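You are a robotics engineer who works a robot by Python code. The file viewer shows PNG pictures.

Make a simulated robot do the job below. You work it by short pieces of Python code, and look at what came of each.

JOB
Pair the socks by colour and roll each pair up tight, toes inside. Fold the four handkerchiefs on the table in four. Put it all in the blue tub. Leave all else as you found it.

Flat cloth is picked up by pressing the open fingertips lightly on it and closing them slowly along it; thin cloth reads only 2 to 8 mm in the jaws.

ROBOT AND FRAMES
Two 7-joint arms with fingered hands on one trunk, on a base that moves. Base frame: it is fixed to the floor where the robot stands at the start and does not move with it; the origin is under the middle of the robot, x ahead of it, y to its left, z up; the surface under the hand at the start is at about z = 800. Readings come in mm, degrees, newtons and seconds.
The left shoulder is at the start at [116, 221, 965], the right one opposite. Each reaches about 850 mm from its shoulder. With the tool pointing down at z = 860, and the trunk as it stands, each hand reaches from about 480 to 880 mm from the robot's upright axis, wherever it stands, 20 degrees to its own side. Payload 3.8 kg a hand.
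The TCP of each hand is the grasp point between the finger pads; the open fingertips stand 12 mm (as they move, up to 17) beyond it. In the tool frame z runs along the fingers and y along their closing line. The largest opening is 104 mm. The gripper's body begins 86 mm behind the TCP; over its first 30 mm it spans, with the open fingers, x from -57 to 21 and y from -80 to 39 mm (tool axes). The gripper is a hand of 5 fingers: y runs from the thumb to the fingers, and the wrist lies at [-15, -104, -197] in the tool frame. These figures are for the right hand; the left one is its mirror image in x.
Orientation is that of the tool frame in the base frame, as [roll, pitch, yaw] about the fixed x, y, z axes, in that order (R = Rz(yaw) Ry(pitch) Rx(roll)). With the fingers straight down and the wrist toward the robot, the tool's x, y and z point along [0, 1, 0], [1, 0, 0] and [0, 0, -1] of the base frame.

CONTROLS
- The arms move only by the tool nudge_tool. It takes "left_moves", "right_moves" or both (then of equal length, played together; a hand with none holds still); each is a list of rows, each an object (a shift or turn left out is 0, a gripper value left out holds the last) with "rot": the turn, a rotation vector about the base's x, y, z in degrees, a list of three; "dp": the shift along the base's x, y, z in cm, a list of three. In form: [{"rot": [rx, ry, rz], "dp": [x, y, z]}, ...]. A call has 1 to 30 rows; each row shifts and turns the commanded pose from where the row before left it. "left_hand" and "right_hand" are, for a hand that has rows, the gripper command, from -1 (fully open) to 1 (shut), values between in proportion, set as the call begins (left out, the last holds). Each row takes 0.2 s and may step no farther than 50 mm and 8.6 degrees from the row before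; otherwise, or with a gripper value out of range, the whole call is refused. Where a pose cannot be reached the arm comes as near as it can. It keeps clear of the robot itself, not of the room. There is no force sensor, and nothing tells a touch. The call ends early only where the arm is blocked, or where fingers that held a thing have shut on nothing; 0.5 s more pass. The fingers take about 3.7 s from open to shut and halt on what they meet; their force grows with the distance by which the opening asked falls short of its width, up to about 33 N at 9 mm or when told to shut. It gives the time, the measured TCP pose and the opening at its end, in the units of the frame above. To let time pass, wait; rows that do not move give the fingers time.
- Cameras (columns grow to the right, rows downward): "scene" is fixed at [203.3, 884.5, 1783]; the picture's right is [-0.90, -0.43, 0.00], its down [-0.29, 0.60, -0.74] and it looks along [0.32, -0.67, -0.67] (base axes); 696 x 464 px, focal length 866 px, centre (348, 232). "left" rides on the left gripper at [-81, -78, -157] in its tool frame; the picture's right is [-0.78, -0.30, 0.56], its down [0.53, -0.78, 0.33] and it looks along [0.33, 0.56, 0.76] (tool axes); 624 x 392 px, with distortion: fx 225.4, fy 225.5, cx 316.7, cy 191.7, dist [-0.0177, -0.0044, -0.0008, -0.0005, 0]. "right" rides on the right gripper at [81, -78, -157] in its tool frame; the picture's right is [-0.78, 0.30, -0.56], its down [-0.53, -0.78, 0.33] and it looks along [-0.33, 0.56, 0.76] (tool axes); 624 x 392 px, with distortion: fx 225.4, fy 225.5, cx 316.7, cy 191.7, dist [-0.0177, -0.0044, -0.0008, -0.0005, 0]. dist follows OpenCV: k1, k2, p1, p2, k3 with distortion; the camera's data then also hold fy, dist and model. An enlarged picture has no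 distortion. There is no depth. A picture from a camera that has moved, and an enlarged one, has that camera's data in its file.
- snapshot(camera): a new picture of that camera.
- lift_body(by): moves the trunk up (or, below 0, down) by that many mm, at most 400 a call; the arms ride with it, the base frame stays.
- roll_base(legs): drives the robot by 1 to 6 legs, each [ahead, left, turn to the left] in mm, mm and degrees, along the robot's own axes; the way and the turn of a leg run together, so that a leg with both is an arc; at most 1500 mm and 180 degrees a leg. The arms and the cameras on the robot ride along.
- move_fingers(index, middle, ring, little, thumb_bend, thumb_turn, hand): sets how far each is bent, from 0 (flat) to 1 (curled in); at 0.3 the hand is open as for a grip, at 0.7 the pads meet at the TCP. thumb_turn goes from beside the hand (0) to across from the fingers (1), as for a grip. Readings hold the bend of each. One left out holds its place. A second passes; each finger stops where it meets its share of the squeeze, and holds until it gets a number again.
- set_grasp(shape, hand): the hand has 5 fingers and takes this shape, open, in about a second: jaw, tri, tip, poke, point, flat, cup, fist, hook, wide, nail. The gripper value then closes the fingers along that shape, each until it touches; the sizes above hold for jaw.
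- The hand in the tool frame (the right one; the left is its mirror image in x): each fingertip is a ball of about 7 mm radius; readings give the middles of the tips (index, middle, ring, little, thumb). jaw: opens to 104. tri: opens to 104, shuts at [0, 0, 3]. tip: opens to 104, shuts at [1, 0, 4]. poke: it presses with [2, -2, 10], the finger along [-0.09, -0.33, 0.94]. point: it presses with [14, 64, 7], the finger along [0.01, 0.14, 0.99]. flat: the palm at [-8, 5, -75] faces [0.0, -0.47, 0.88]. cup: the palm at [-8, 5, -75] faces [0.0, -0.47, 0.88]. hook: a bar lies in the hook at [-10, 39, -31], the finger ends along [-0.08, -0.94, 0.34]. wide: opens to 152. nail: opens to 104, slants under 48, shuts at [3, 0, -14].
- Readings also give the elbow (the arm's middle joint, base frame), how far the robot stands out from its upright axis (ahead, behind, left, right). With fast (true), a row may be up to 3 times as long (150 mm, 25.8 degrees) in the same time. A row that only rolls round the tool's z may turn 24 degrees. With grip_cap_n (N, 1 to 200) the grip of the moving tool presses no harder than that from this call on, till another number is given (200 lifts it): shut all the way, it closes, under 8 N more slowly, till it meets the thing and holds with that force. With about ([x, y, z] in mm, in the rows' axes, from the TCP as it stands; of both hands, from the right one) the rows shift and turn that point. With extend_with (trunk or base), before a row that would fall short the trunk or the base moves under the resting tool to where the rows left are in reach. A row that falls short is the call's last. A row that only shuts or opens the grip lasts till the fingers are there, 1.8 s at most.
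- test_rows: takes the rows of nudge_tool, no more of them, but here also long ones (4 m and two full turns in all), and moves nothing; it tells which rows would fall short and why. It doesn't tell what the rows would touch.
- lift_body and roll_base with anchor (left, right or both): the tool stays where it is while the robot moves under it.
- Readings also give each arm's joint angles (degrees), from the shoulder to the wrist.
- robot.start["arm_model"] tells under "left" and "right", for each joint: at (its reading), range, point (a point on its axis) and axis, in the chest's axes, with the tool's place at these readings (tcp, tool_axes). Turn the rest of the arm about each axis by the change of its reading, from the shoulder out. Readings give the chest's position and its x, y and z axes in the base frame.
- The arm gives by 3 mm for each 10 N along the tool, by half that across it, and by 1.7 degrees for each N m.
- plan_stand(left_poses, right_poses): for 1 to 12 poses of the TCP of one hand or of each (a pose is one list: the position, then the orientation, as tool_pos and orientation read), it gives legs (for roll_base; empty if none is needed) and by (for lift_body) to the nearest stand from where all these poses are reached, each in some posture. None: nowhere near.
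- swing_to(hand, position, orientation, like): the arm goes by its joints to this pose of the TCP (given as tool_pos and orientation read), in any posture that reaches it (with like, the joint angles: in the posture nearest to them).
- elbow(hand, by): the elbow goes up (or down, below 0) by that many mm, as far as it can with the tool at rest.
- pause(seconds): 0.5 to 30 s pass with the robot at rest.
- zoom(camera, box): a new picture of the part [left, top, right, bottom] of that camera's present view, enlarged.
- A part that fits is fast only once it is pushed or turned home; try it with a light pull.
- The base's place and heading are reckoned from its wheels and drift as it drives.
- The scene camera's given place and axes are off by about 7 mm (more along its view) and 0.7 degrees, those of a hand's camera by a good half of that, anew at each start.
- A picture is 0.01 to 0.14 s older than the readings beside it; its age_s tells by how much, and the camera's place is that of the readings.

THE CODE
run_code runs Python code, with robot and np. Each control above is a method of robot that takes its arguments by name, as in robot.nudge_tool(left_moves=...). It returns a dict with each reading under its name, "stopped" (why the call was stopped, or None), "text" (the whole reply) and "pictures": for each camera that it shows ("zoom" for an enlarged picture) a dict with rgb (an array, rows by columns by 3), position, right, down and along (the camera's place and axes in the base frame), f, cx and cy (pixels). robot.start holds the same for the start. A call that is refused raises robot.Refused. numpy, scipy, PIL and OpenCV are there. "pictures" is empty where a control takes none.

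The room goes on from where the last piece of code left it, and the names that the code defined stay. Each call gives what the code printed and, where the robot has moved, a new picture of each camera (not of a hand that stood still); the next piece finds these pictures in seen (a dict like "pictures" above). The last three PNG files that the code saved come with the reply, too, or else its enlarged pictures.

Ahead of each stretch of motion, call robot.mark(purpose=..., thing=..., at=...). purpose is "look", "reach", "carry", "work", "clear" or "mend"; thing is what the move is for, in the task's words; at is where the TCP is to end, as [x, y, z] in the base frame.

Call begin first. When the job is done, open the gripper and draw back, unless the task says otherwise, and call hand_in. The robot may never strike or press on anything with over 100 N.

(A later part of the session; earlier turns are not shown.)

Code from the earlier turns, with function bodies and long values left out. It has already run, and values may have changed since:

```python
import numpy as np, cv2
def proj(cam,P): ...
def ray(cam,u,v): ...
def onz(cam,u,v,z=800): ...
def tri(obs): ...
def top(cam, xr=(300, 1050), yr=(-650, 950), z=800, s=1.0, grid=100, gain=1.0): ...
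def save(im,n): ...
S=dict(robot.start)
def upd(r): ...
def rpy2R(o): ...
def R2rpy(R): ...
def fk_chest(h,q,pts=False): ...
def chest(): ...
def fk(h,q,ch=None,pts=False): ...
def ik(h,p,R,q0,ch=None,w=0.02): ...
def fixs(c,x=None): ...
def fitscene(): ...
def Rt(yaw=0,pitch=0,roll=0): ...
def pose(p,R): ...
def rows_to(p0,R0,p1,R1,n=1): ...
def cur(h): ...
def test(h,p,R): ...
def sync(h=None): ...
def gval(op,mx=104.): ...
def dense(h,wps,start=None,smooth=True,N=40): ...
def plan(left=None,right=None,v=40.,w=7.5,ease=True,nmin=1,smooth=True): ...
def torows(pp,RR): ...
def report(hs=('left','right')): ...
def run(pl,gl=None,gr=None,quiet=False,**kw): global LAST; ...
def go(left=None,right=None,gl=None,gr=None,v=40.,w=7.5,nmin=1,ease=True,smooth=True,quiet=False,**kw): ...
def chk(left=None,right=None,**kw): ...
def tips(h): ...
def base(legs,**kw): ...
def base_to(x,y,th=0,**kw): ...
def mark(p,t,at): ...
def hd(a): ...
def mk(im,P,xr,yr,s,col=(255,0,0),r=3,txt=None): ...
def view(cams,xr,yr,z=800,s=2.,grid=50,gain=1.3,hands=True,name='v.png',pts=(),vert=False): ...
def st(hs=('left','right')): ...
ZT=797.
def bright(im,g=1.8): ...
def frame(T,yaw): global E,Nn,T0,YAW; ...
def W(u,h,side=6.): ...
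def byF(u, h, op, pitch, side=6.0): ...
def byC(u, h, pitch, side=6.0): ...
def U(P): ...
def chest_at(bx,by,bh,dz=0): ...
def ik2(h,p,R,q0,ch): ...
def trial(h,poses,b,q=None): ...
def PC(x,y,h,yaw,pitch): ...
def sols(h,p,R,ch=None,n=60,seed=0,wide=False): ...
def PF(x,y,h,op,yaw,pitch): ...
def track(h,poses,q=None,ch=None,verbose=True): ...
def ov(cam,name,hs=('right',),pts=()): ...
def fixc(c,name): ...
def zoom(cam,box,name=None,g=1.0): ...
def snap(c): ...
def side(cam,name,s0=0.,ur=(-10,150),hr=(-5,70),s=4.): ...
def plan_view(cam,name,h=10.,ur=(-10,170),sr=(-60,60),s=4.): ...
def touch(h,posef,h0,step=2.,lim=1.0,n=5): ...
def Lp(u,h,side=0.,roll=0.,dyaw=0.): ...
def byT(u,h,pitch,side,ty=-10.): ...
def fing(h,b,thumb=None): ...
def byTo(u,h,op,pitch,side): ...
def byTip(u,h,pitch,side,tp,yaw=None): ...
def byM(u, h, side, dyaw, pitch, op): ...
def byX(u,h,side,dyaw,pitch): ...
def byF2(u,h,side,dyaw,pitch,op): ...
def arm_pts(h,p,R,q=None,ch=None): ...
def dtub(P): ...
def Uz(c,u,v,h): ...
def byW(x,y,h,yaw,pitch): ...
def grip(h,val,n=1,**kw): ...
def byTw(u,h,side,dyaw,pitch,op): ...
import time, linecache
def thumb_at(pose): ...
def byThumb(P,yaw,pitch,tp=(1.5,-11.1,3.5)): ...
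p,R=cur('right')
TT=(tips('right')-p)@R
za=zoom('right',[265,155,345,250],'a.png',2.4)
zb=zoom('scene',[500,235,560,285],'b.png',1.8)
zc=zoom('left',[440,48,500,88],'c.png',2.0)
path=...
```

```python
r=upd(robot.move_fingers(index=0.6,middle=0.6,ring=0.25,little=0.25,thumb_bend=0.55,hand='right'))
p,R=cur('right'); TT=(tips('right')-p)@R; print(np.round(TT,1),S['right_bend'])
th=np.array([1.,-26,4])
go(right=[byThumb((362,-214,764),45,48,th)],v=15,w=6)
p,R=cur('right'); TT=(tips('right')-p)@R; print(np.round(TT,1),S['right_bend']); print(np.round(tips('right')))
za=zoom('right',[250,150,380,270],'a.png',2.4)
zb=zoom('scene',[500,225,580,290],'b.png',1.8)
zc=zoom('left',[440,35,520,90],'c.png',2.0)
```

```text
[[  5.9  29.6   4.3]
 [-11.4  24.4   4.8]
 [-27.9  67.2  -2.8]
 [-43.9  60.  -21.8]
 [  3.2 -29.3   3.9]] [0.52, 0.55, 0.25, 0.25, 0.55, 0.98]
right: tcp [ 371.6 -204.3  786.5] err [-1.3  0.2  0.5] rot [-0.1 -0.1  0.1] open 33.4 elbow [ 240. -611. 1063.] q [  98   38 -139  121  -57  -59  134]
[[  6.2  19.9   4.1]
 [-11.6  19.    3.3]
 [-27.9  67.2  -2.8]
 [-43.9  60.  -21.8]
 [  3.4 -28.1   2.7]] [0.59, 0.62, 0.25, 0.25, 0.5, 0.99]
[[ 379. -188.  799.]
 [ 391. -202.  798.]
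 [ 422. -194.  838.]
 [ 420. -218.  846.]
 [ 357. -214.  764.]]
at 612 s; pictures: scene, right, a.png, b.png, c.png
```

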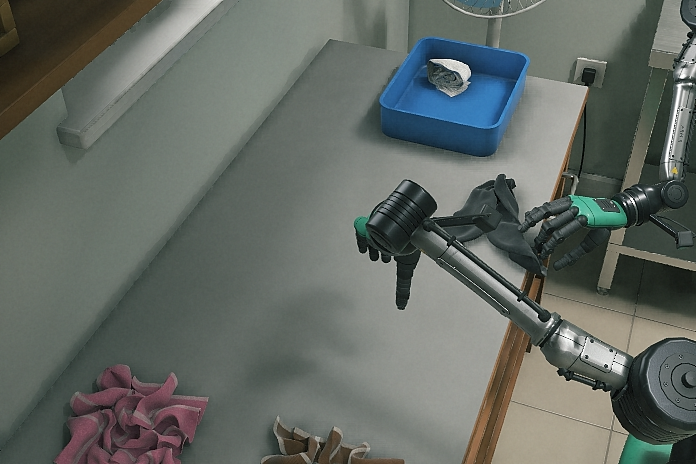

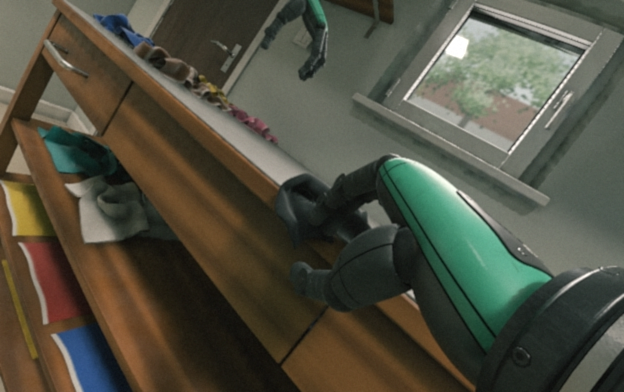

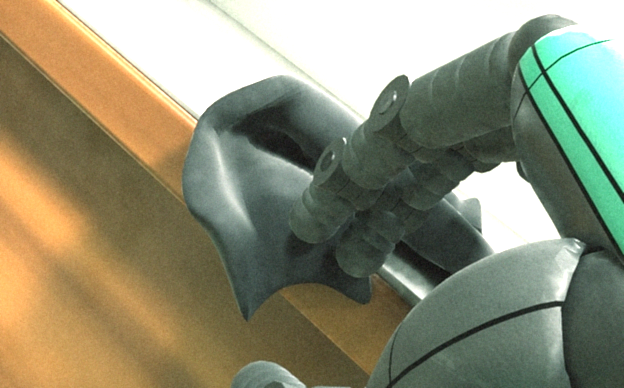

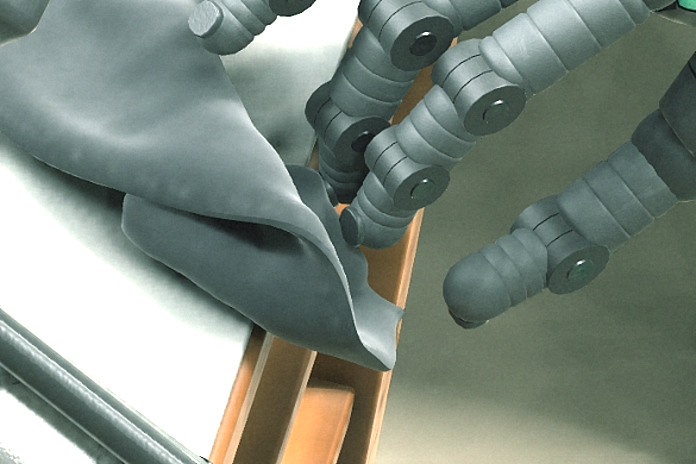

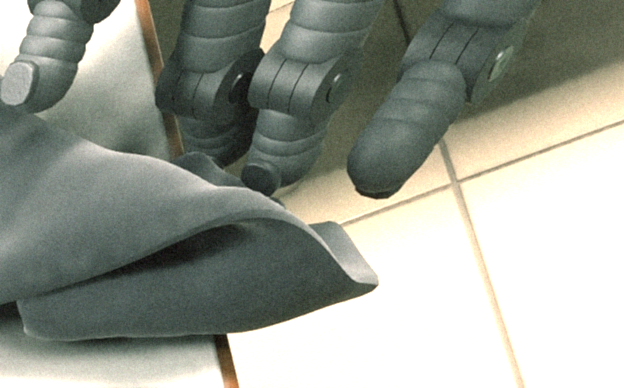

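```python
q=byThumb((384,-177,803),50,60,TT[0])
chk(None,[q])
go(right=[q],v=10,w=5)
print(np.round(tips('right')))
za=zoom('right',[250,150,380,290],'a.png',2.4)
zb=zoom('scene',[500,225,580,290],'b.png',1.8)
zc=zoom('left',[440,35,520,90],'c.png',2.0)
```

```text
2 rows: every row is in reach
right fingertips at the last pose, as now bent (base frame): [[384.0, -178.0, 804.0], [396.0, -190.0, 803.0], [422.0, -185.0, 847.0], [421.0, -211.0, 852.0], [370.0, -199.0, 762.0]]
right: tcp [ 376.1 -192.7  789.3] err [-4.  -1.4  1.5] rot [ 0.  -0.   0.2] open 33.4 elbow [ 218. -622. 1011.] q [  84   41 -128  112  -80  -57  144]
[[ 380. -178.  804.]
 [ 393. -191.  803.]
 [ 417. -187.  849.]
 [ 417. -212.  852.]
 [ 366. -200.  764.]]
at 613 s; pictures: scene, right, a.png, b.png, c.png
```

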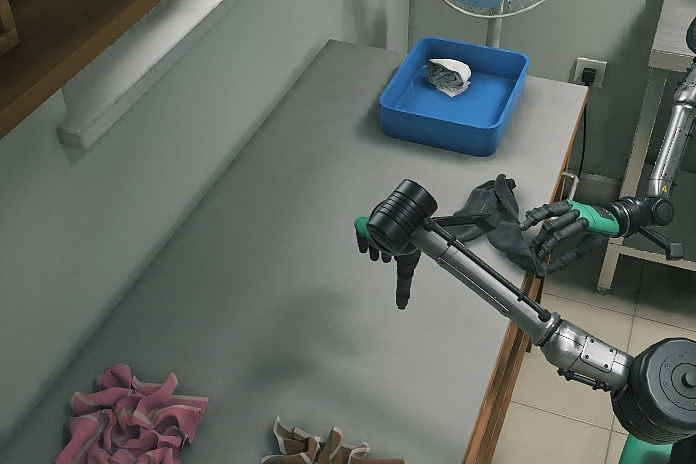

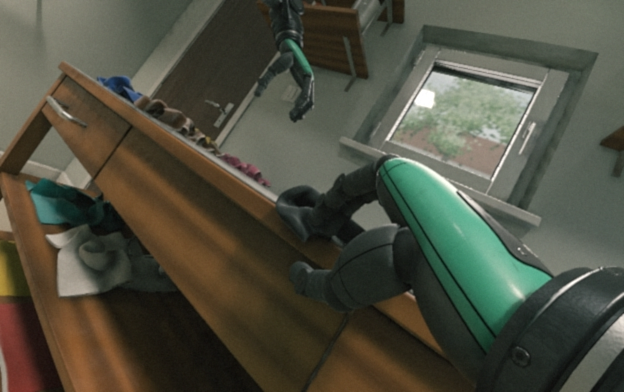

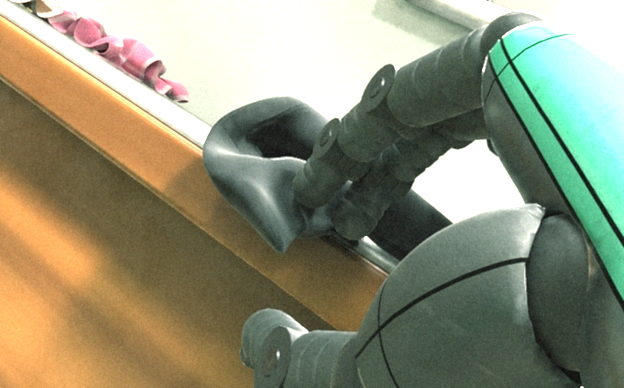

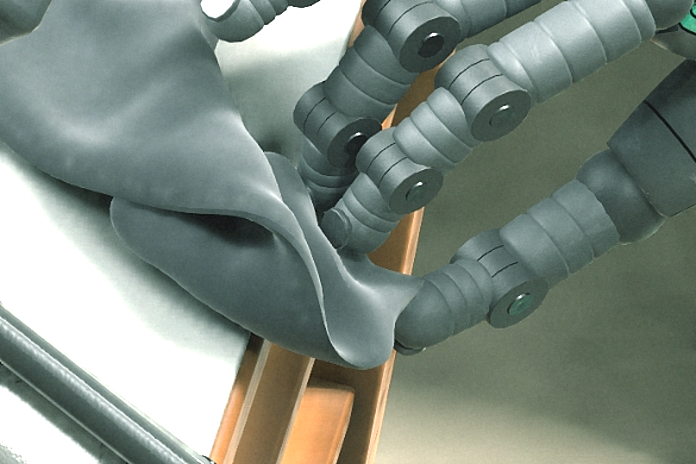

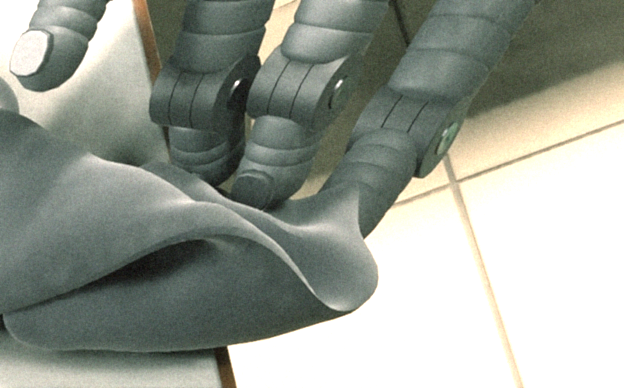

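```python
go(right=[byThumb((381,-180,817),50,60,TT[0]),byThumb((385,-166,819),50,60,TT[0])],v=7)
print(np.round(tips('right')))
za=zoom('right',[250,150,380,290],'a.png',2.4)
zb=zoom('scene',[500,225,580,290],'b.png',1.8)
zc=zoom('left',[440,35,520,90],'c.png',2.0)
```

```text
right: tcp [ 380.9 -179.9  804.4] err [-0.2  0.4  0.6] rot [ 0. -0. -0.] open 33.4 elbow [ 213. -625. 1006.] q [  81   42 -123  113  -79  -53  141]
[[ 385. -166.  820.]
 [ 398. -177.  820.]
 [ 422. -174.  864.]
 [ 422. -200.  867.]
 [ 371. -187.  779.]]
at 615 s; pictures: scene, right, a.png, b.png, c.png
```

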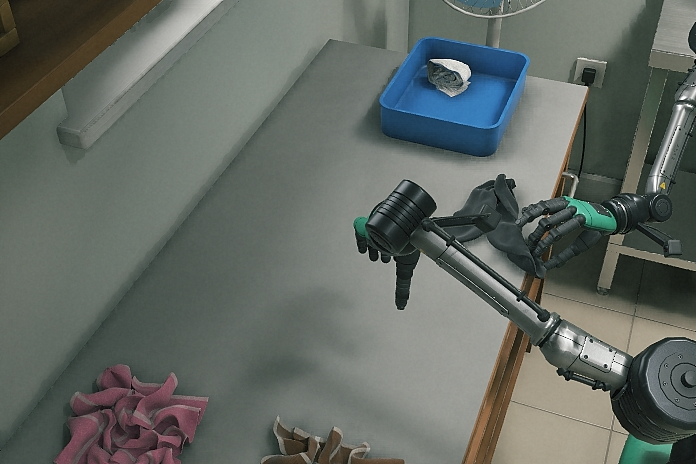

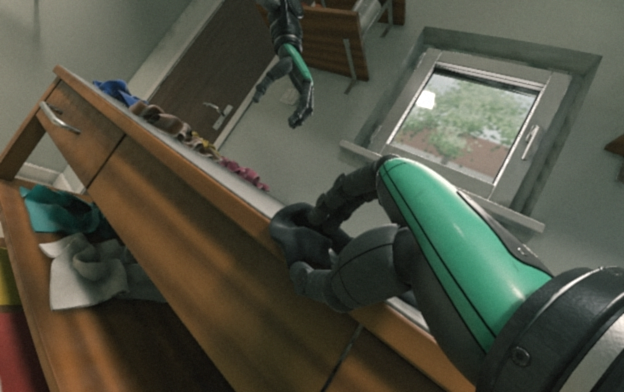

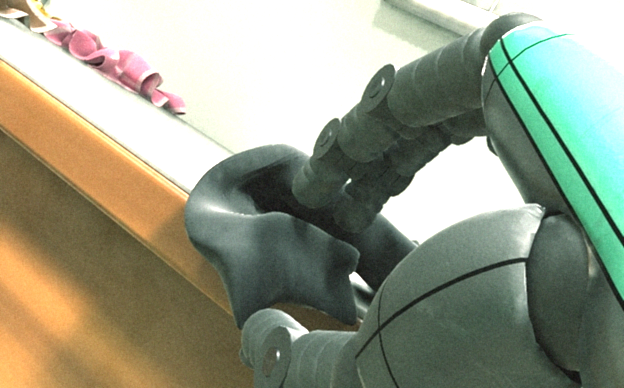

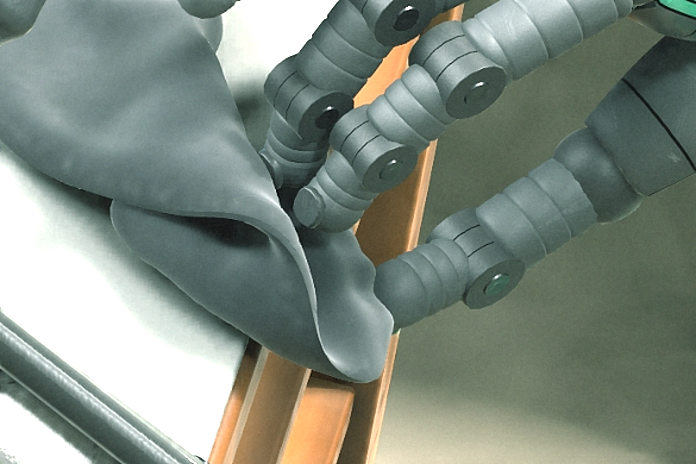

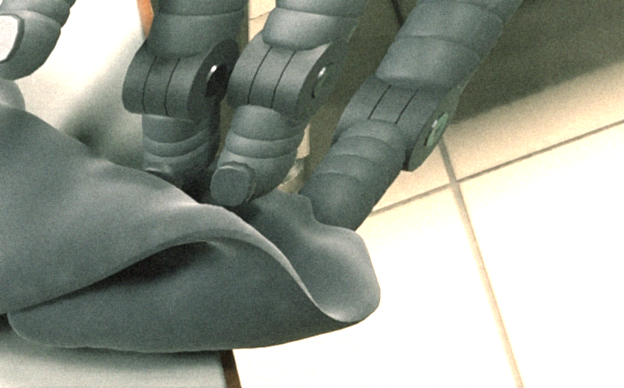

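```python
r=upd(robot.move_fingers(index=0.72,middle=0.72,thumb_bend=0.72,hand='right'))
r=upd(robot.pause(seconds=0.6))
p,R=cur('right'); TT=(tips('right')-p)@R; print(np.round(TT,1),S['right_bend'],S['right_opening']); print(np.round(tips('right')))
za=zoom('right',[250,170,360,270],'a.png',2.4)
zb=zoom('scene',[500,225,580,290],'b.png',1.8)
zc=zoom('left',[440,35,520,90],'c.png',2.0)
```

```text
[[  6.2   6.5   2.6]
 [-11.1   3.    0.4]
 [-27.9  67.2  -2.8]
 [-43.9  60.  -21.8]
 [  5.   -8.9   3. ]] [0.7, 0.72, 0.25, 0.25, 0.72, 0.99] 0.7
[[ 379. -172.  809.]
 [ 390. -186.  807.]
 [ 422. -174.  864.]
 [ 421. -200.  867.]
 [ 376. -178.  795.]]
at 616 s; pictures: scene, right, a.png, b.png, c.png
```

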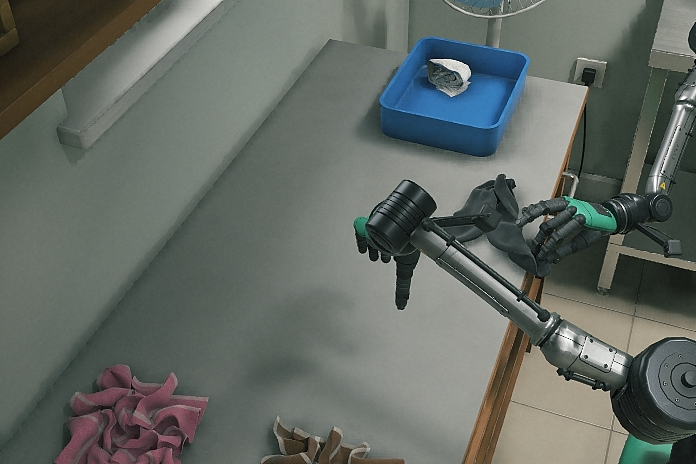

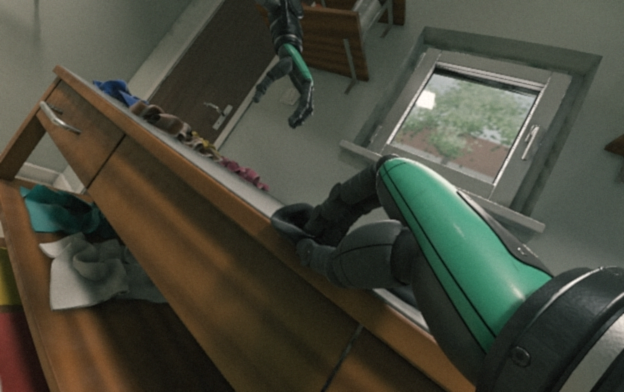

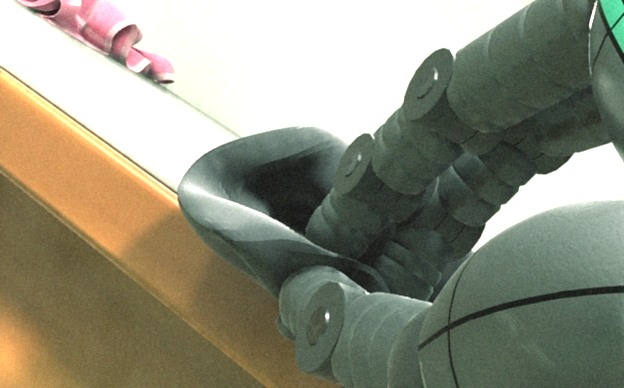

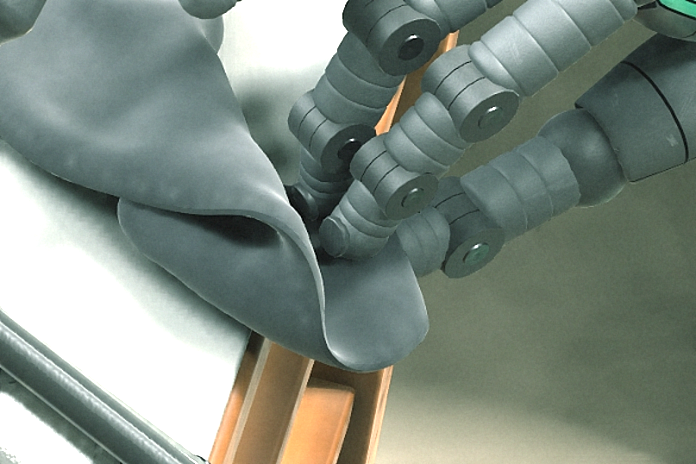

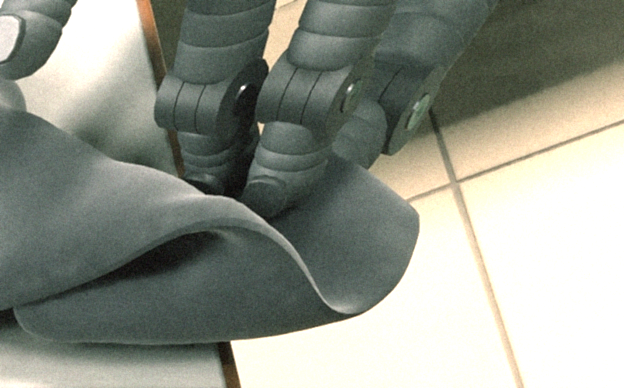

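```python
P=[byW(374,-186,30,52,54),byW(392,-190,100,56,35),byW(425,-195,200,66,10)]
chk(None,P)
mark('carry','black sock B onto its mate',P[-1][0])
go(right=P,v=30)
print(S['right_opening'],S['right_bend'])
za=zoom('right',[200,150,440,380],'a.png',2.0)
zb=zoom('scene',[400,100,640,290],'b.png',1.6)
```

```text
9 rows: every row is in reach
right fingertips at the last pose, as now bent (base frame): [[422.0, -187.0, 1000.0], [436.0, -198.0, 1001.0], [477.0, -148.0, 1015.0], [487.0, -163.0, 1034.0], [416.0, -202.0, 997.0]]
right: tcp [ 424.  -195.7 1001.8] err [-0.7 -0.1  0.9] rot [-0.  -0.1 -0.2] open 0.6 elbow [ 171. -536. 1321.] q [ 158   21 -142  109    0   19  129]
0.6 [0.71, 0.72, 0.25, 0.25, 0.72, 0.99]
at 619 s; pictures: scene, right, a.png, b.png
```

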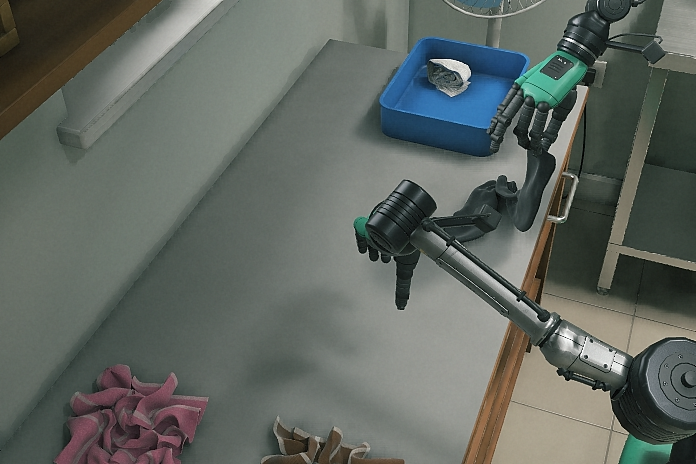

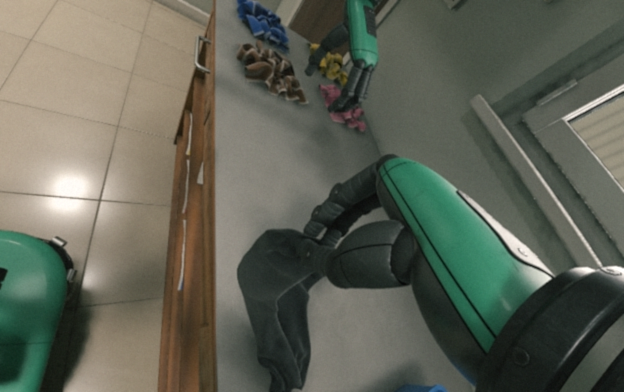

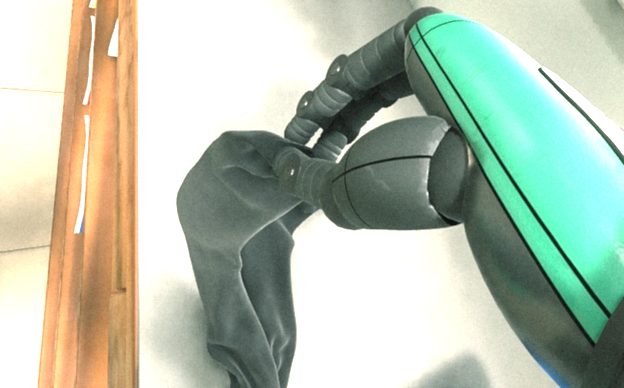

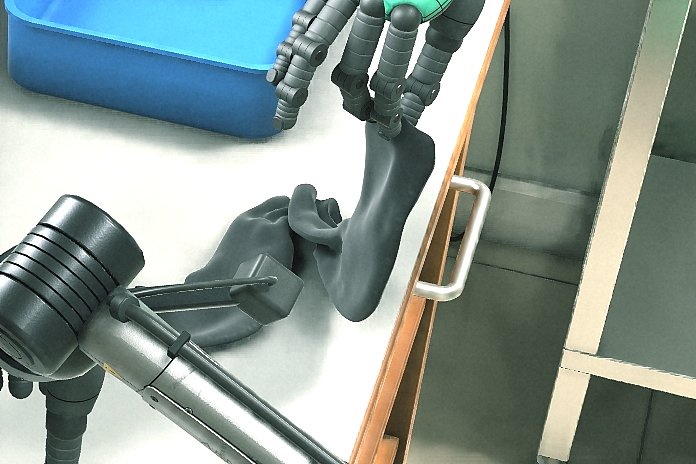

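```python
q0=np.array(S['right_joint angles'],float)
path=[byW(440,-220,270,80,-5),byW(460,-260,335,120,-22),byW(470,-280,340,160,-28),byW(490,-290,320,200,-30),byW(520,-230,200,200,-30),byW(590,-150,90,207,-30),byW(560,-165,50,207,-35),byW(510,-190,25,207,-37)]
for bx in (-66,30): trial('right',path,(bx,-230,0))
```

```text
(-66, -230, 0)
   e0 q[ 86 -35  60 145] el[ 213 -547 1275]
   e0 q[ 56 -37  98 105] el[ 235 -470 1274]
   e0 q[ 58 -38 104  64] el[ 224 -467 1289]
   e0 q[ 63 -44 103  23] el[ 223 -483 1287]
   e0 q[ 59 -54  94  28] el[ 266 -446 1222]
   e19 q[ 11 -82  93   6] el[ 259 -311 1106]
   e0 q[ 43 -83  87  21] el[ 287 -389 1099]
   e0 q[ 72 -86  80  35] el[ 292 -466 1098]
(30, -230, 0)
   e0 q[108 -37  53 157] el[ 265 -586 1296]
   e0 q[ 85 -40  92 122] el[ 307 -539 1282]
   e0 q[ 86 -40 100  82] el[ 297 -535 1295]
   e0 q[ 90 -45 101  40] el[ 292 -548 1294]
   e0 q[ 89 -54  89  45] el[ 344 -506 1244]
   e0 q[ 59 -67  88  31] el[ 381 -406 1151]
   e0 q[ 79 -79  80  42] el[ 387 -457 1132]
   e0 q[ 97 -87  77  53] el[ 383 -504 1115]
at 619 s; pictures: none, as the robot has not moved
```

```python
P=[byW(440,-225,275,80,-5),byW(445,-255,345,125,-24),byW(440,-265,355,165,-28)]
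chk(None,P)
mark('carry','black sock B onto its mate',P[-1][0]+[90,0,0])
go(right=P,v=35,w=8)
base([[90.,0.,0.]])
print(S['right_opening'],S['right_bend'])
zb=zoom('scene',[380,0,620,290],'b.png',1.6)
```

```text
16 rows: every row is in reach
right fingertips at the last pose, as now bent (base frame): [[432.0, -269.0, 1150.0], [438.0, -254.0, 1155.0], [387.0, -222.0, 1126.0], [387.0, -206.0, 1147.0], [446.0, -272.0, 1158.0]]
right: tcp [ 437.9 -264.5 1155.4] err [-0.3  0.  -0.1] rot [-0.2  0.1 -0. ] open 0.5 elbow [ 215. -474. 1297.] q [ 146   10 -111   63  -38  105   66]
base [27.3, -228.5, -0.1] None
0.5 [0.71, 0.72, 0.25, 0.25, 0.72, 0.99]
at 624 s; pictures: scene, right, left, b.png
```

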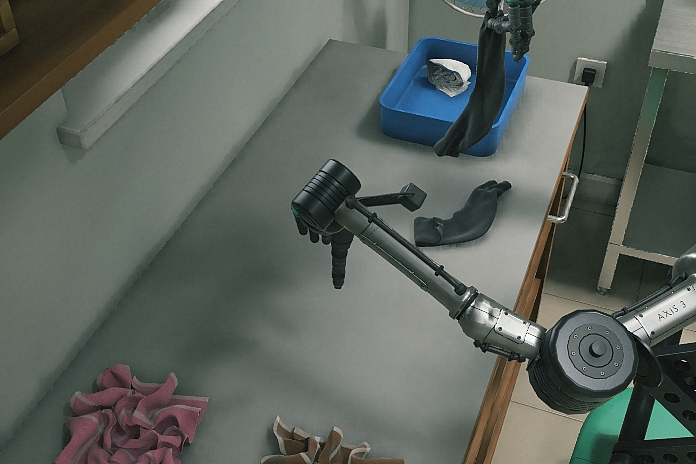

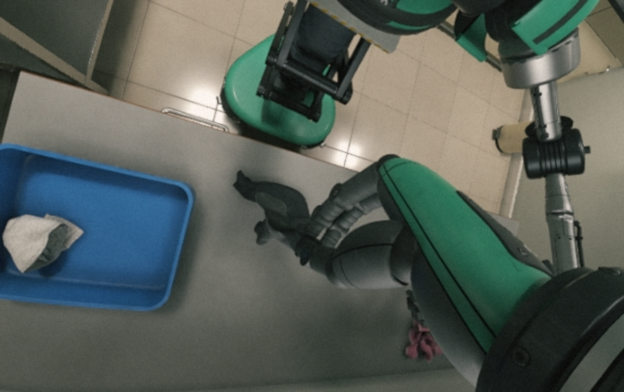

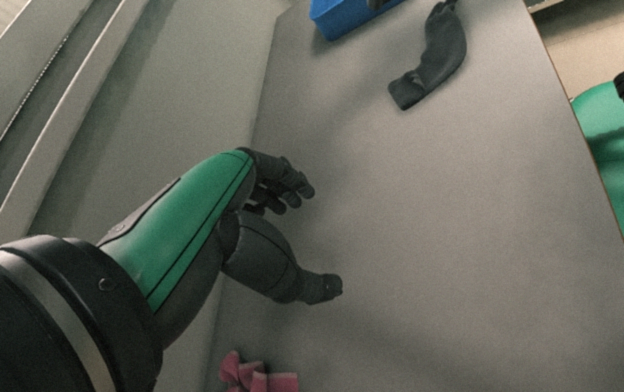

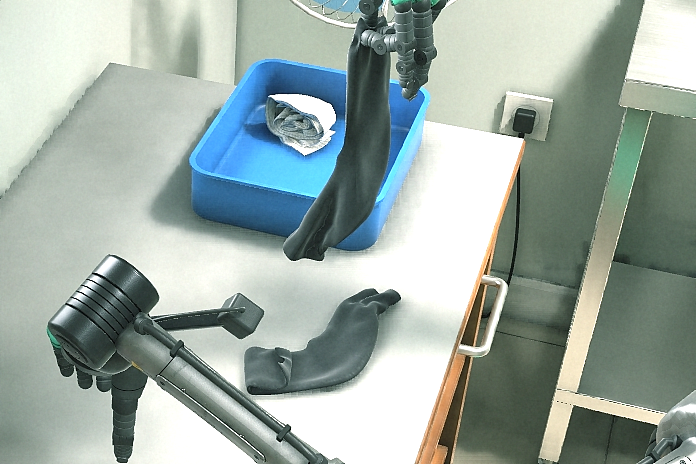

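```python
za=zoom('right',[220,160,350,280],'a.png',2.4)
zb=zoom('scene',[410,0,560,170],'b.png',1.9)
zc=zoom('left',[330,0,490,120],'c.png',2.0)
```

```text
at 627 s; pictures: a.png, b.png, c.png
```

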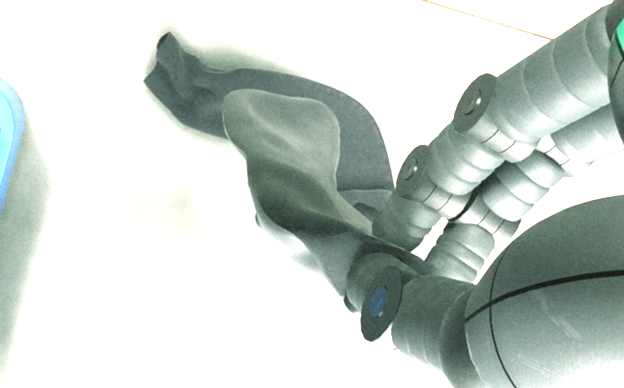

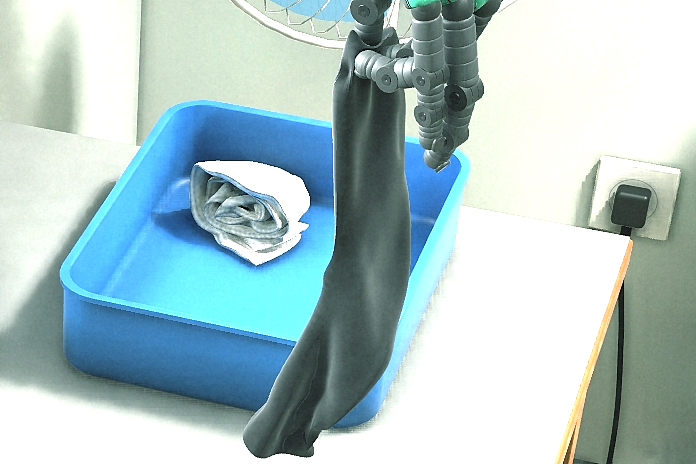

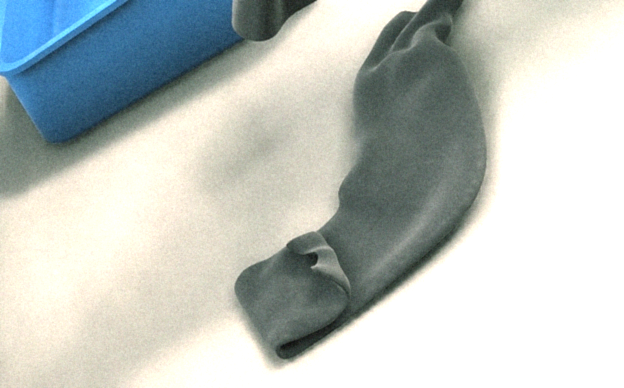

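```python
r=tri([(zb,262,456),(zc,255,40)]); print('cuff',r)
print('pinch',cur('right')[0])
for nm,L in [('heel',[(zb,392,358),(za,228,100)]),('heel2',[(zb,392,358),(za,335,108)]),('ankle',[(zb,335,250),(za,250,180)])]:
    r=tri(L); print(nm,np.round(r[0]),np.round(r[1],1))
view([seen['scene'] if False else zoom('scene',[400,160,540,270]),zc],(440,640),(-380,-90),z=806,s=3,grid=20,gain=1.7,hands=False,name='a.png')
q0=np.array(S['right_joint angles'],float)
tgt=byW(500,-250,350,27,-5)
for q,el in sols('right',tgt[0],tgt[1],n=40):
    ts=np.linspace(0,1,21); PP=np.array([fk('right',q0+(q-q0)*t,None)[0] for t in ts]); a,b=PP[0],PP[-1]
    dev=np.linalg.norm(PP-(a+(b-a)*ts[:,None]),axis=1).max()
    print(np.round(q),np.round(el),round(dev),round(PP[:,2].min()),round(PP[:,0].max()))
```

```text
cuff (array([ 569.39323028, -244.57791455,  880.50030838]), [np.float64(2.128702759145042), np.float64(2.1287027591449657)])
pinch [ 530.9 -263.8 1155.3]
heel [ 508. -295.  939.] [1. 1.]
heel2 [ 496. -247.  974.] [0.5 0.5]
ankle [ 542. -283. 1013.] [4.6 4.6]
[ 105.   23.  -49.   99.   75. -109.   41.] [ 368. -541. 1138.] 329 1150 632
[ 109.   26.  -55.   99.   80. -104.   42.] [ 360. -554. 1156.] 322 1150 634
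[122.  32. -71.  99.  91. -93.  43.] [ 334. -578. 1204.] 307 1151 635
[126.  33. -76.  99.  94. -90.  43.] [ 325. -582. 1218.] 303 1151 635
[127.  33. -77.  99.  95. -89.  43.] [ 323. -583. 1221.] 302 1151 634
[129.  33. -78.  99.  96. -88.  43.] [ 320. -584. 1225.] 301 1151 634
[135.  34. -86.  99. 100. -83.  42.] [ 306. -587. 1245.] 296 1151 633
[136.  34. -87.  99. 102. -82.  42.] [ 303. -587. 1249.] 295 1151 633
[136.  34. -88.  99. 102. -82.  42.] [ 303. -587. 1250.] 295 1151 633
[138.  34. -90.  99. 103. -81.  42.] [ 298. -587. 1256.] 294 1151 632
[139.  34. -90.  99. 103. -81.  41.] [ 297. -587. 1257.] 294 1151 632
[143.  34. -96.  99. 107. -77.  41.] [ 286. -586. 1271.] 291 1151 631
[ 149.   33. -103.   99.  112.  -73.   39.] [ 271. -583. 1289.] 288 1151 629
[ 154.   32. -109.   99.  116.  -69.   37.] [ 258. -578. 1304.] 285 1151 627
[ 166.   27. -123.   99.  129.  -61.   31.] [ 222. -558. 1339.] 281 1151 624
[ 167.   26. -124.   99.  130.  -60.   31.] [ 219. -555. 1342.] 281 1151 624
[ 147.   33. -100.   99.  -70.   75. -140.] [ 276. -585. 1283.] 46 1151 551
[ 147.   33. -100.   99.  -70.   74. -140.] [ 276. -585. 1283.] 46 1151 551
[ 158.   31. -113.   99.  -60.   67. -144.] [ 247. -573. 1316.] 49 1151 553
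[ 159.   30. -114.   99.  -60.   66. -145.] [ 245. -573. 1317.] 49 1151 553
[ 162.   29. -119.   99.  -56.   63. -146.] [ 234. -566. 1328.] 51 1151 553
[ 166.   27. -123.   99.  -52.   61. -148.] [ 224. -559. 1338.] 53 1151 553
[ 167.   26. -124.   99.  -50.   60. -149.] [ 219. -555. 1342.] 54 1151 553
[ 167.   26. -124.   99.  -50.   60. -149.] [ 219. -555. 1342.] 54 1151 553
[ 167.   26. -124.   99.  -50.   60. -149.] [ 219. -555. 1342.] 54 1151 553
[ 167.   26. -124.   99.  -50.   60. -149.] [ 219. -555. 1342.] 54 1151 553
at 627 s; pictures: a.png
```

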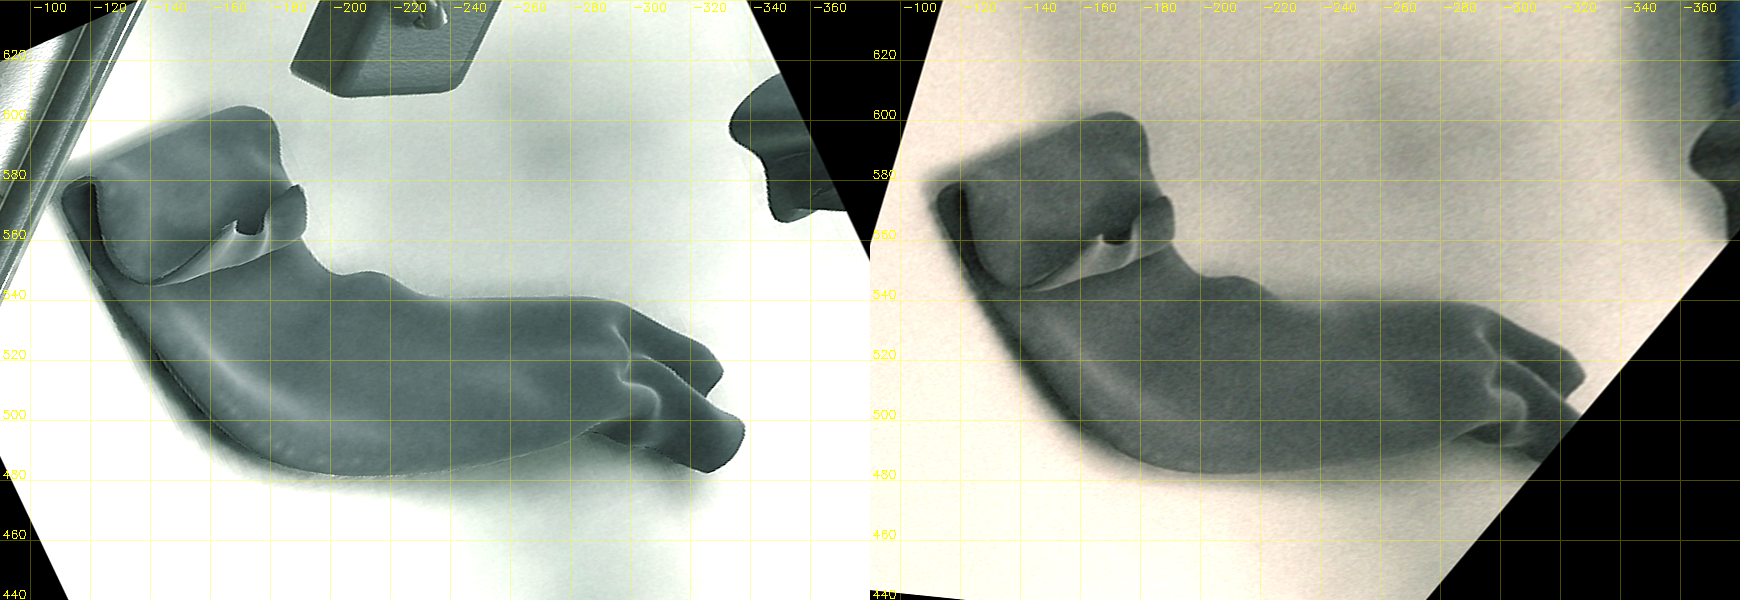

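```python
top_=[byW(505,-285,345,120,-22),byW(486,-305,320,75,-10)]
for nm,lay in [('down to 27',[byW(492,-285,255,70,0),byW(515,-225,190,60,10),byW(545,-180,125,45,15),byW(590,-150,70,30,15),byW(560,-165,50,27,28),byW(520,-188,25,27,36)]),
               ('hold 66',[byW(492,-285,255,72,0),byW(515,-225,190,70,10),byW(545,-180,125,66,15),byW(590,-150,70,66,15),byW(560,-165,50,60,28),byW(520,-188,25,55,36)])]:
    print(nm); trial('right',top_+lay,(27,-228,0)); chk(None,top_+lay)
```

```text
down to 27
(27, -228, 0)
   e0 q[ 73 -38  96 112] el[ 307 -525 1285]
   e0 q[ 96 -44  74 156] el[ 266 -614 1268]
   e0 q[108 -47  53 160] el[ 257 -639 1249]
   e0 q[115 -32  16 157] el[ 261 -577 1302]
   e0 q[115  56 -30  63] el[ 331 -586 1200]
   e0 q[103  39 -49  73] el[ 368 -545 1109]
   e0 q[116   7 -57  84] el[ 343 -583 1031]
   e0 q[124 -17 -59  88] el[ 300 -615  979]
25 rows: right hand would fall short: row 19 (row 19: joint 3, 7 at its end (1 is at the shoulder); short by 26.0 mm and 5.0 degrees; another posture of the arm reaches the last pose; with extend_with the robot looks for a place from which the rows are in reach)
right fingertips at the last pose, as now bent (base frame): [[520.0, -181.0, 827.0], [524.0, -198.0, 827.0], [577.0, -190.0, 866.0], [570.0, -212.0, 879.0], [510.0, -186.0, 817.0]]
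hold 66
(27, -228, 0)
   e0 q[ 73 -38  96 112] el[ 307 -525 1285]
   e0 q[ 96 -44  74 156] el[ 266 -614 1268]
   e0 q[107 -47  54 158] el[ 261 -640 1244]
   e0 q[110 -43  29 153] el[ 286 -612 1246]
   e0 q[106 -29  10 142] el[ 323 -562 1240]
   e0 q[ 91 -29  11 137] el[ 361 -526 1186]
   e0 q[106 -13  -8 107] el[ 344 -595 1124]
   e0 q[116 -23 -17  96] el[ 296 -648 1036]
25 rows: every row is in reach
right fingertips at the last pose, as now bent (base frame): [[517.0, -181.0, 827.0], [528.0, -195.0, 827.0], [571.0, -163.0, 866.0], [575.0, -186.0, 879.0], [510.0, -191.0, 817.0]]
at 627 s; pictures: scene
```

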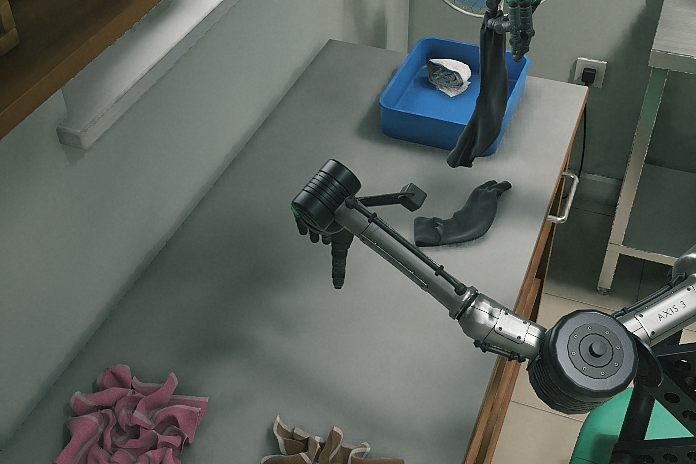

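```python
mark('carry','black sock B onto its mate',top_[-1][0])
go(right=[top_[0],byW(486,-305,330,74,-8)],v=30,w=7)
r=upd(robot.pause(seconds=1.5))
za=zoom('right',[200,170,400,390],'a.png',2.2)
zb=zoom('scene',[430,10,600,250],'b.png',1.9)
time.sleep(0.5)
zb2=zoom('scene',[430,10,600,250],'c.png',1.9)
```

```text
right: tcp [ 485.4 -304.2 1131.7] err [-0.8  0.3  0.7] rot [ 0.2 -0.2  0.1] open 0.5 elbow [ 246. -610. 1290.] q [ 155   38 -118   96  -37   70  153]
at 632 s; pictures: scene, right, a.png, b.png, c.png
```

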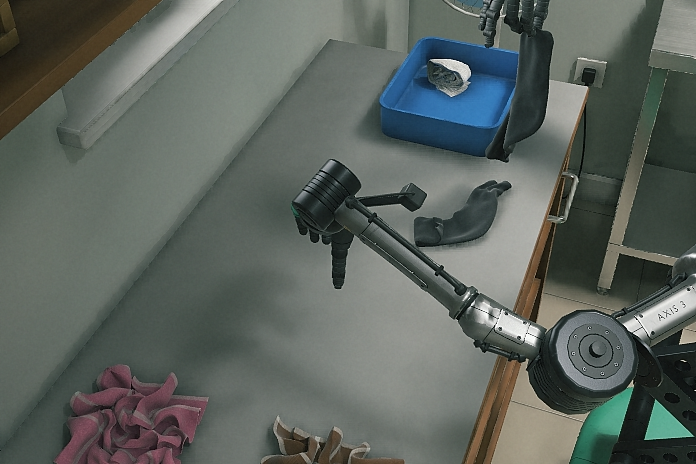

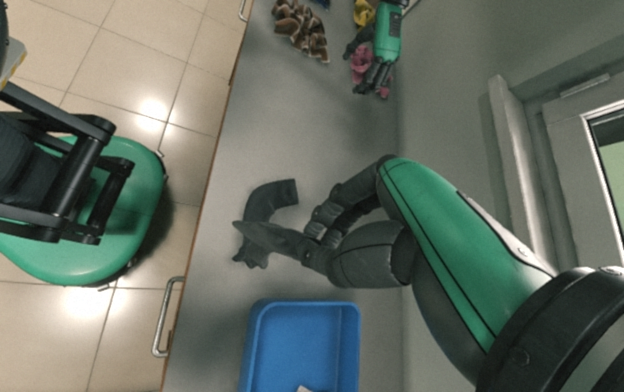

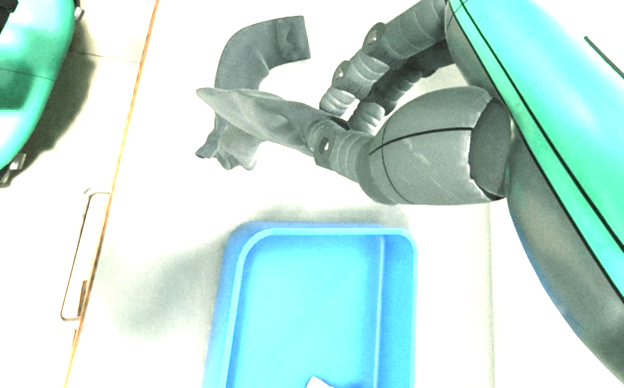

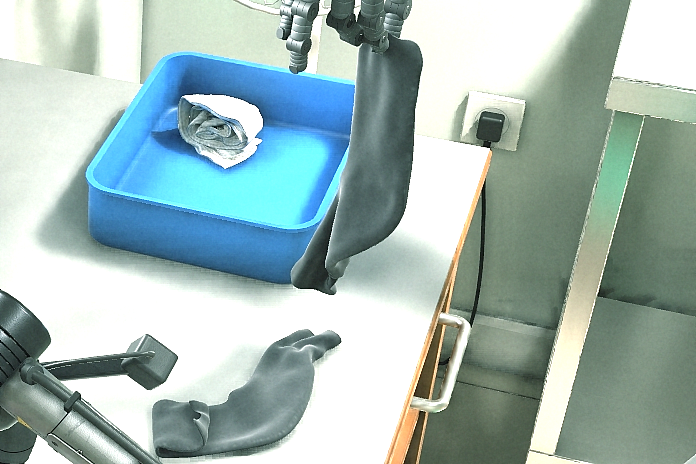

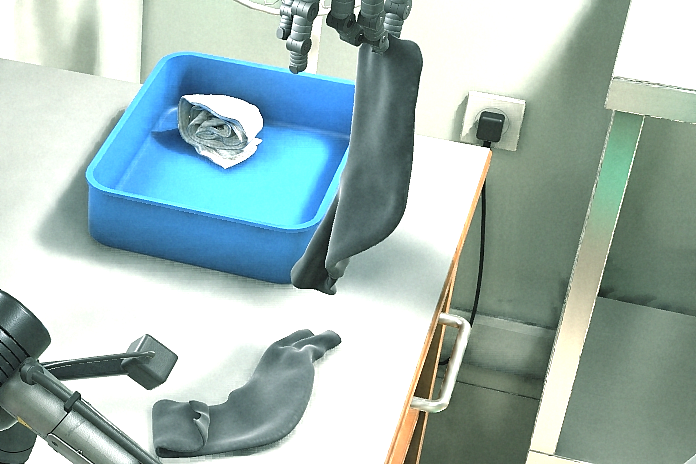

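```python
for nm,L in [('cuffA',[(zb,297,283),(za,252,163)]),('cuffB',[(zb,333,291),(za,228,168)]),('heel',[(zb,400,215),(za,198,92)])]:
    r=tri(L); print(nm,np.round(r[0]),np.round(r[1],1))
lay=[byW(484,-312,280,68,8),byW(495,-275,235,66,24),byW(512,-225,180,60,32),byW(540,-185,130,40,24),byW(590,-150,75,27,15),byW(560,-165,50,27,28),byW(520,-188,25,27,36)]
trial('right',lay,(27,-228,0)); chk(None,lay)
```

```text
cuffA [ 535. -328.  857.] [3.2 3.2]
cuffB [ 507. -337.  853.] [7.1 7.1]
heel [ 441. -284.  986.] [0. 0.]
(27, -228, 0)
   e0 q[113 -49  52 160] el[ 227 -679 1219]
   e0 q[122 -50  27 154] el[ 224 -694 1189]
   e0 q[125 -13  -3 118] el[ 261 -660 1210]
   e0 q[122  31 -38  80] el[ 325 -614 1162]
   e0 q[103  39 -53  74] el[ 369 -542 1105]
   e0 q[116   7 -57  83] el[ 342 -583 1030]
   e0 q[124 -17 -59  88] el[ 300 -615  978]
16 rows: every row is in reach
right fingertips at the last pose, as now bent (base frame): [[520.0, -181.0, 827.0], [524.0, -198.0, 827.0], [577.0, -190.0, 866.0], [569.0, -212.0, 879.0], [510.0, -187.0, 817.0]]
at 632 s; pictures: scene
```

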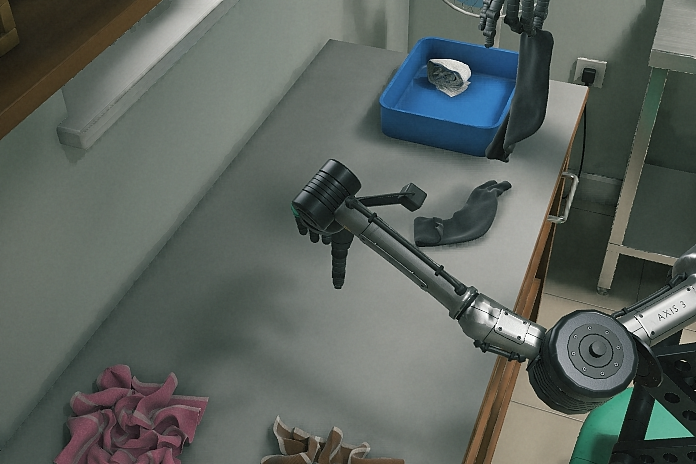

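```python
lay=[byW(476,-302,284,67,6),byW(491,-255,256,65,20),byW(507,-212,200,60,32)]
mark('carry','black sock B onto its mate',lay[-1][0])
go(right=lay,v=18,w=6)
za=zoom('right',[200,170,400,390],'a.png',2.2)
zb=zoom('scene',[400,90,580,270],'b.png',1.9)
zc=zoom('left',[350,0,510,120],'c.png',2.0)
```

```text
right: tcp [ 505.  -214.1 1000.7] err [-0.9 -0.3  0.3] rot [-0.2 -0.2 -0. ] open 0.5 elbow [ 257. -640. 1249.] q [ 149   45 -139  126  -47   -6  159]
at 635 s; pictures: scene, right, a.png, b.png, c.png
```

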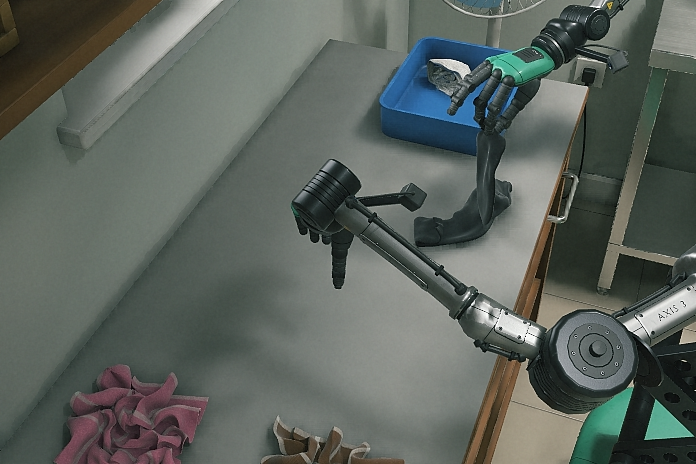

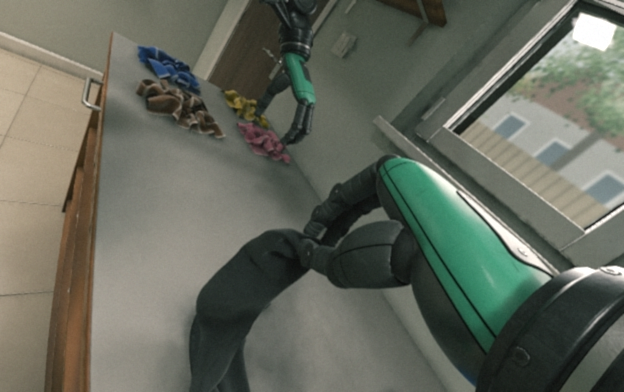

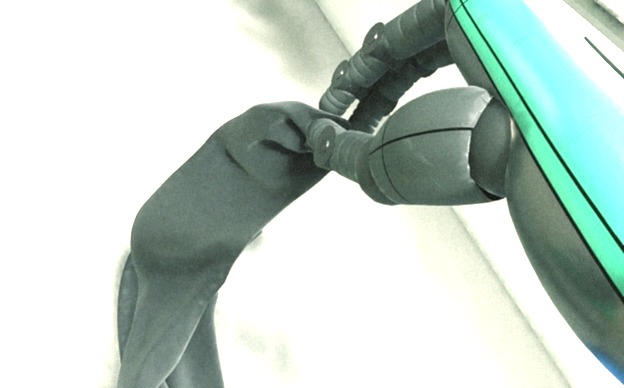

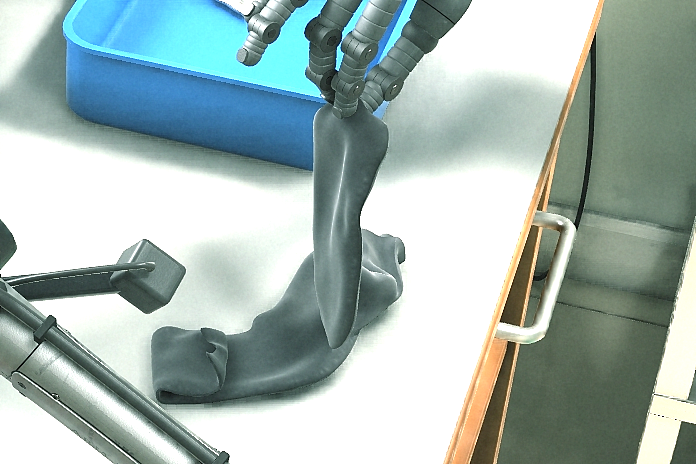

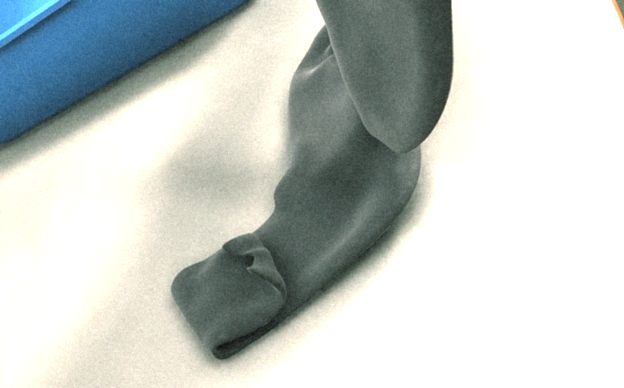

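```python
r=tri([(zb,335,345),(zc,405,150),(za,134,240)]); print('heel',np.round(r[0]),np.round(r[1],1))
lay=[byW(524,-200,160,50,34),byW(556,-175,118,34,24),byW(590,-148,72,27,12)]
trial('right',lay,(27,-228,0)); chk(None,lay)
```

```text
heel [ 486. -183.  829.] [1.8 2.5 1.8]
(27, -228, 0)
   e0 q[127   8 -22  94] el[ 291 -651 1171]
   e0 q[119  28 -47  80] el[ 341 -598 1130]
   e0 q[101  43 -55  69] el[ 371 -537 1094]
7 rows: every row is in reach
right fingertips at the last pose, as now bent (base frame): [[592.0, -140.0, 872.0], [596.0, -157.0, 874.0], [659.0, -144.0, 889.0], [658.0, -163.0, 907.0], [579.0, -148.0, 868.0]]
at 635 s; pictures: scene
```

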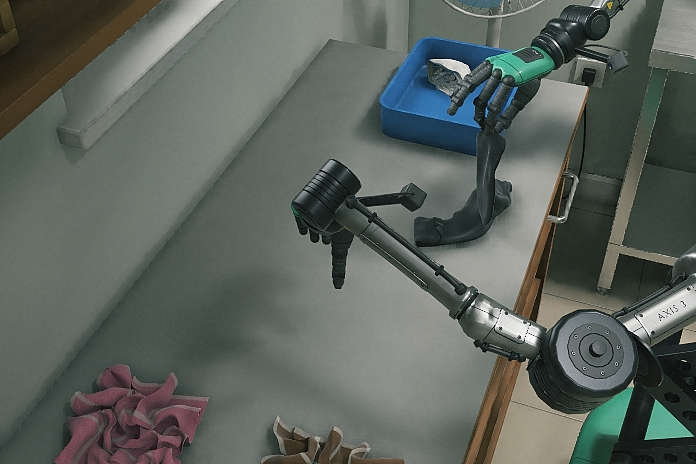

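```python
lay=[byW(524,-202,162,50,34),byW(554,-180,118,34,24),byW(586,-156,72,27,12)]
go(right=lay,v=18,w=6)
za=zoom('right',[180,170,400,390],'a.png',2.2)
zb=zoom('scene',[390,150,540,270],'b.png',1.9)
zc=zoom('left',[350,0,510,120],'c.png',2.0)
```

```text
right: tcp [ 584.6 -156.8  873.7] err [-0.7 -0.4  0.8] rot [ 0.1  0.  -0. ] open 0.5 elbow [ 327. -429. 1274.] q [ 142    0 -144  103   44  -24  118]
at 637 s; pictures: scene, right, a.png, b.png, c.png
```

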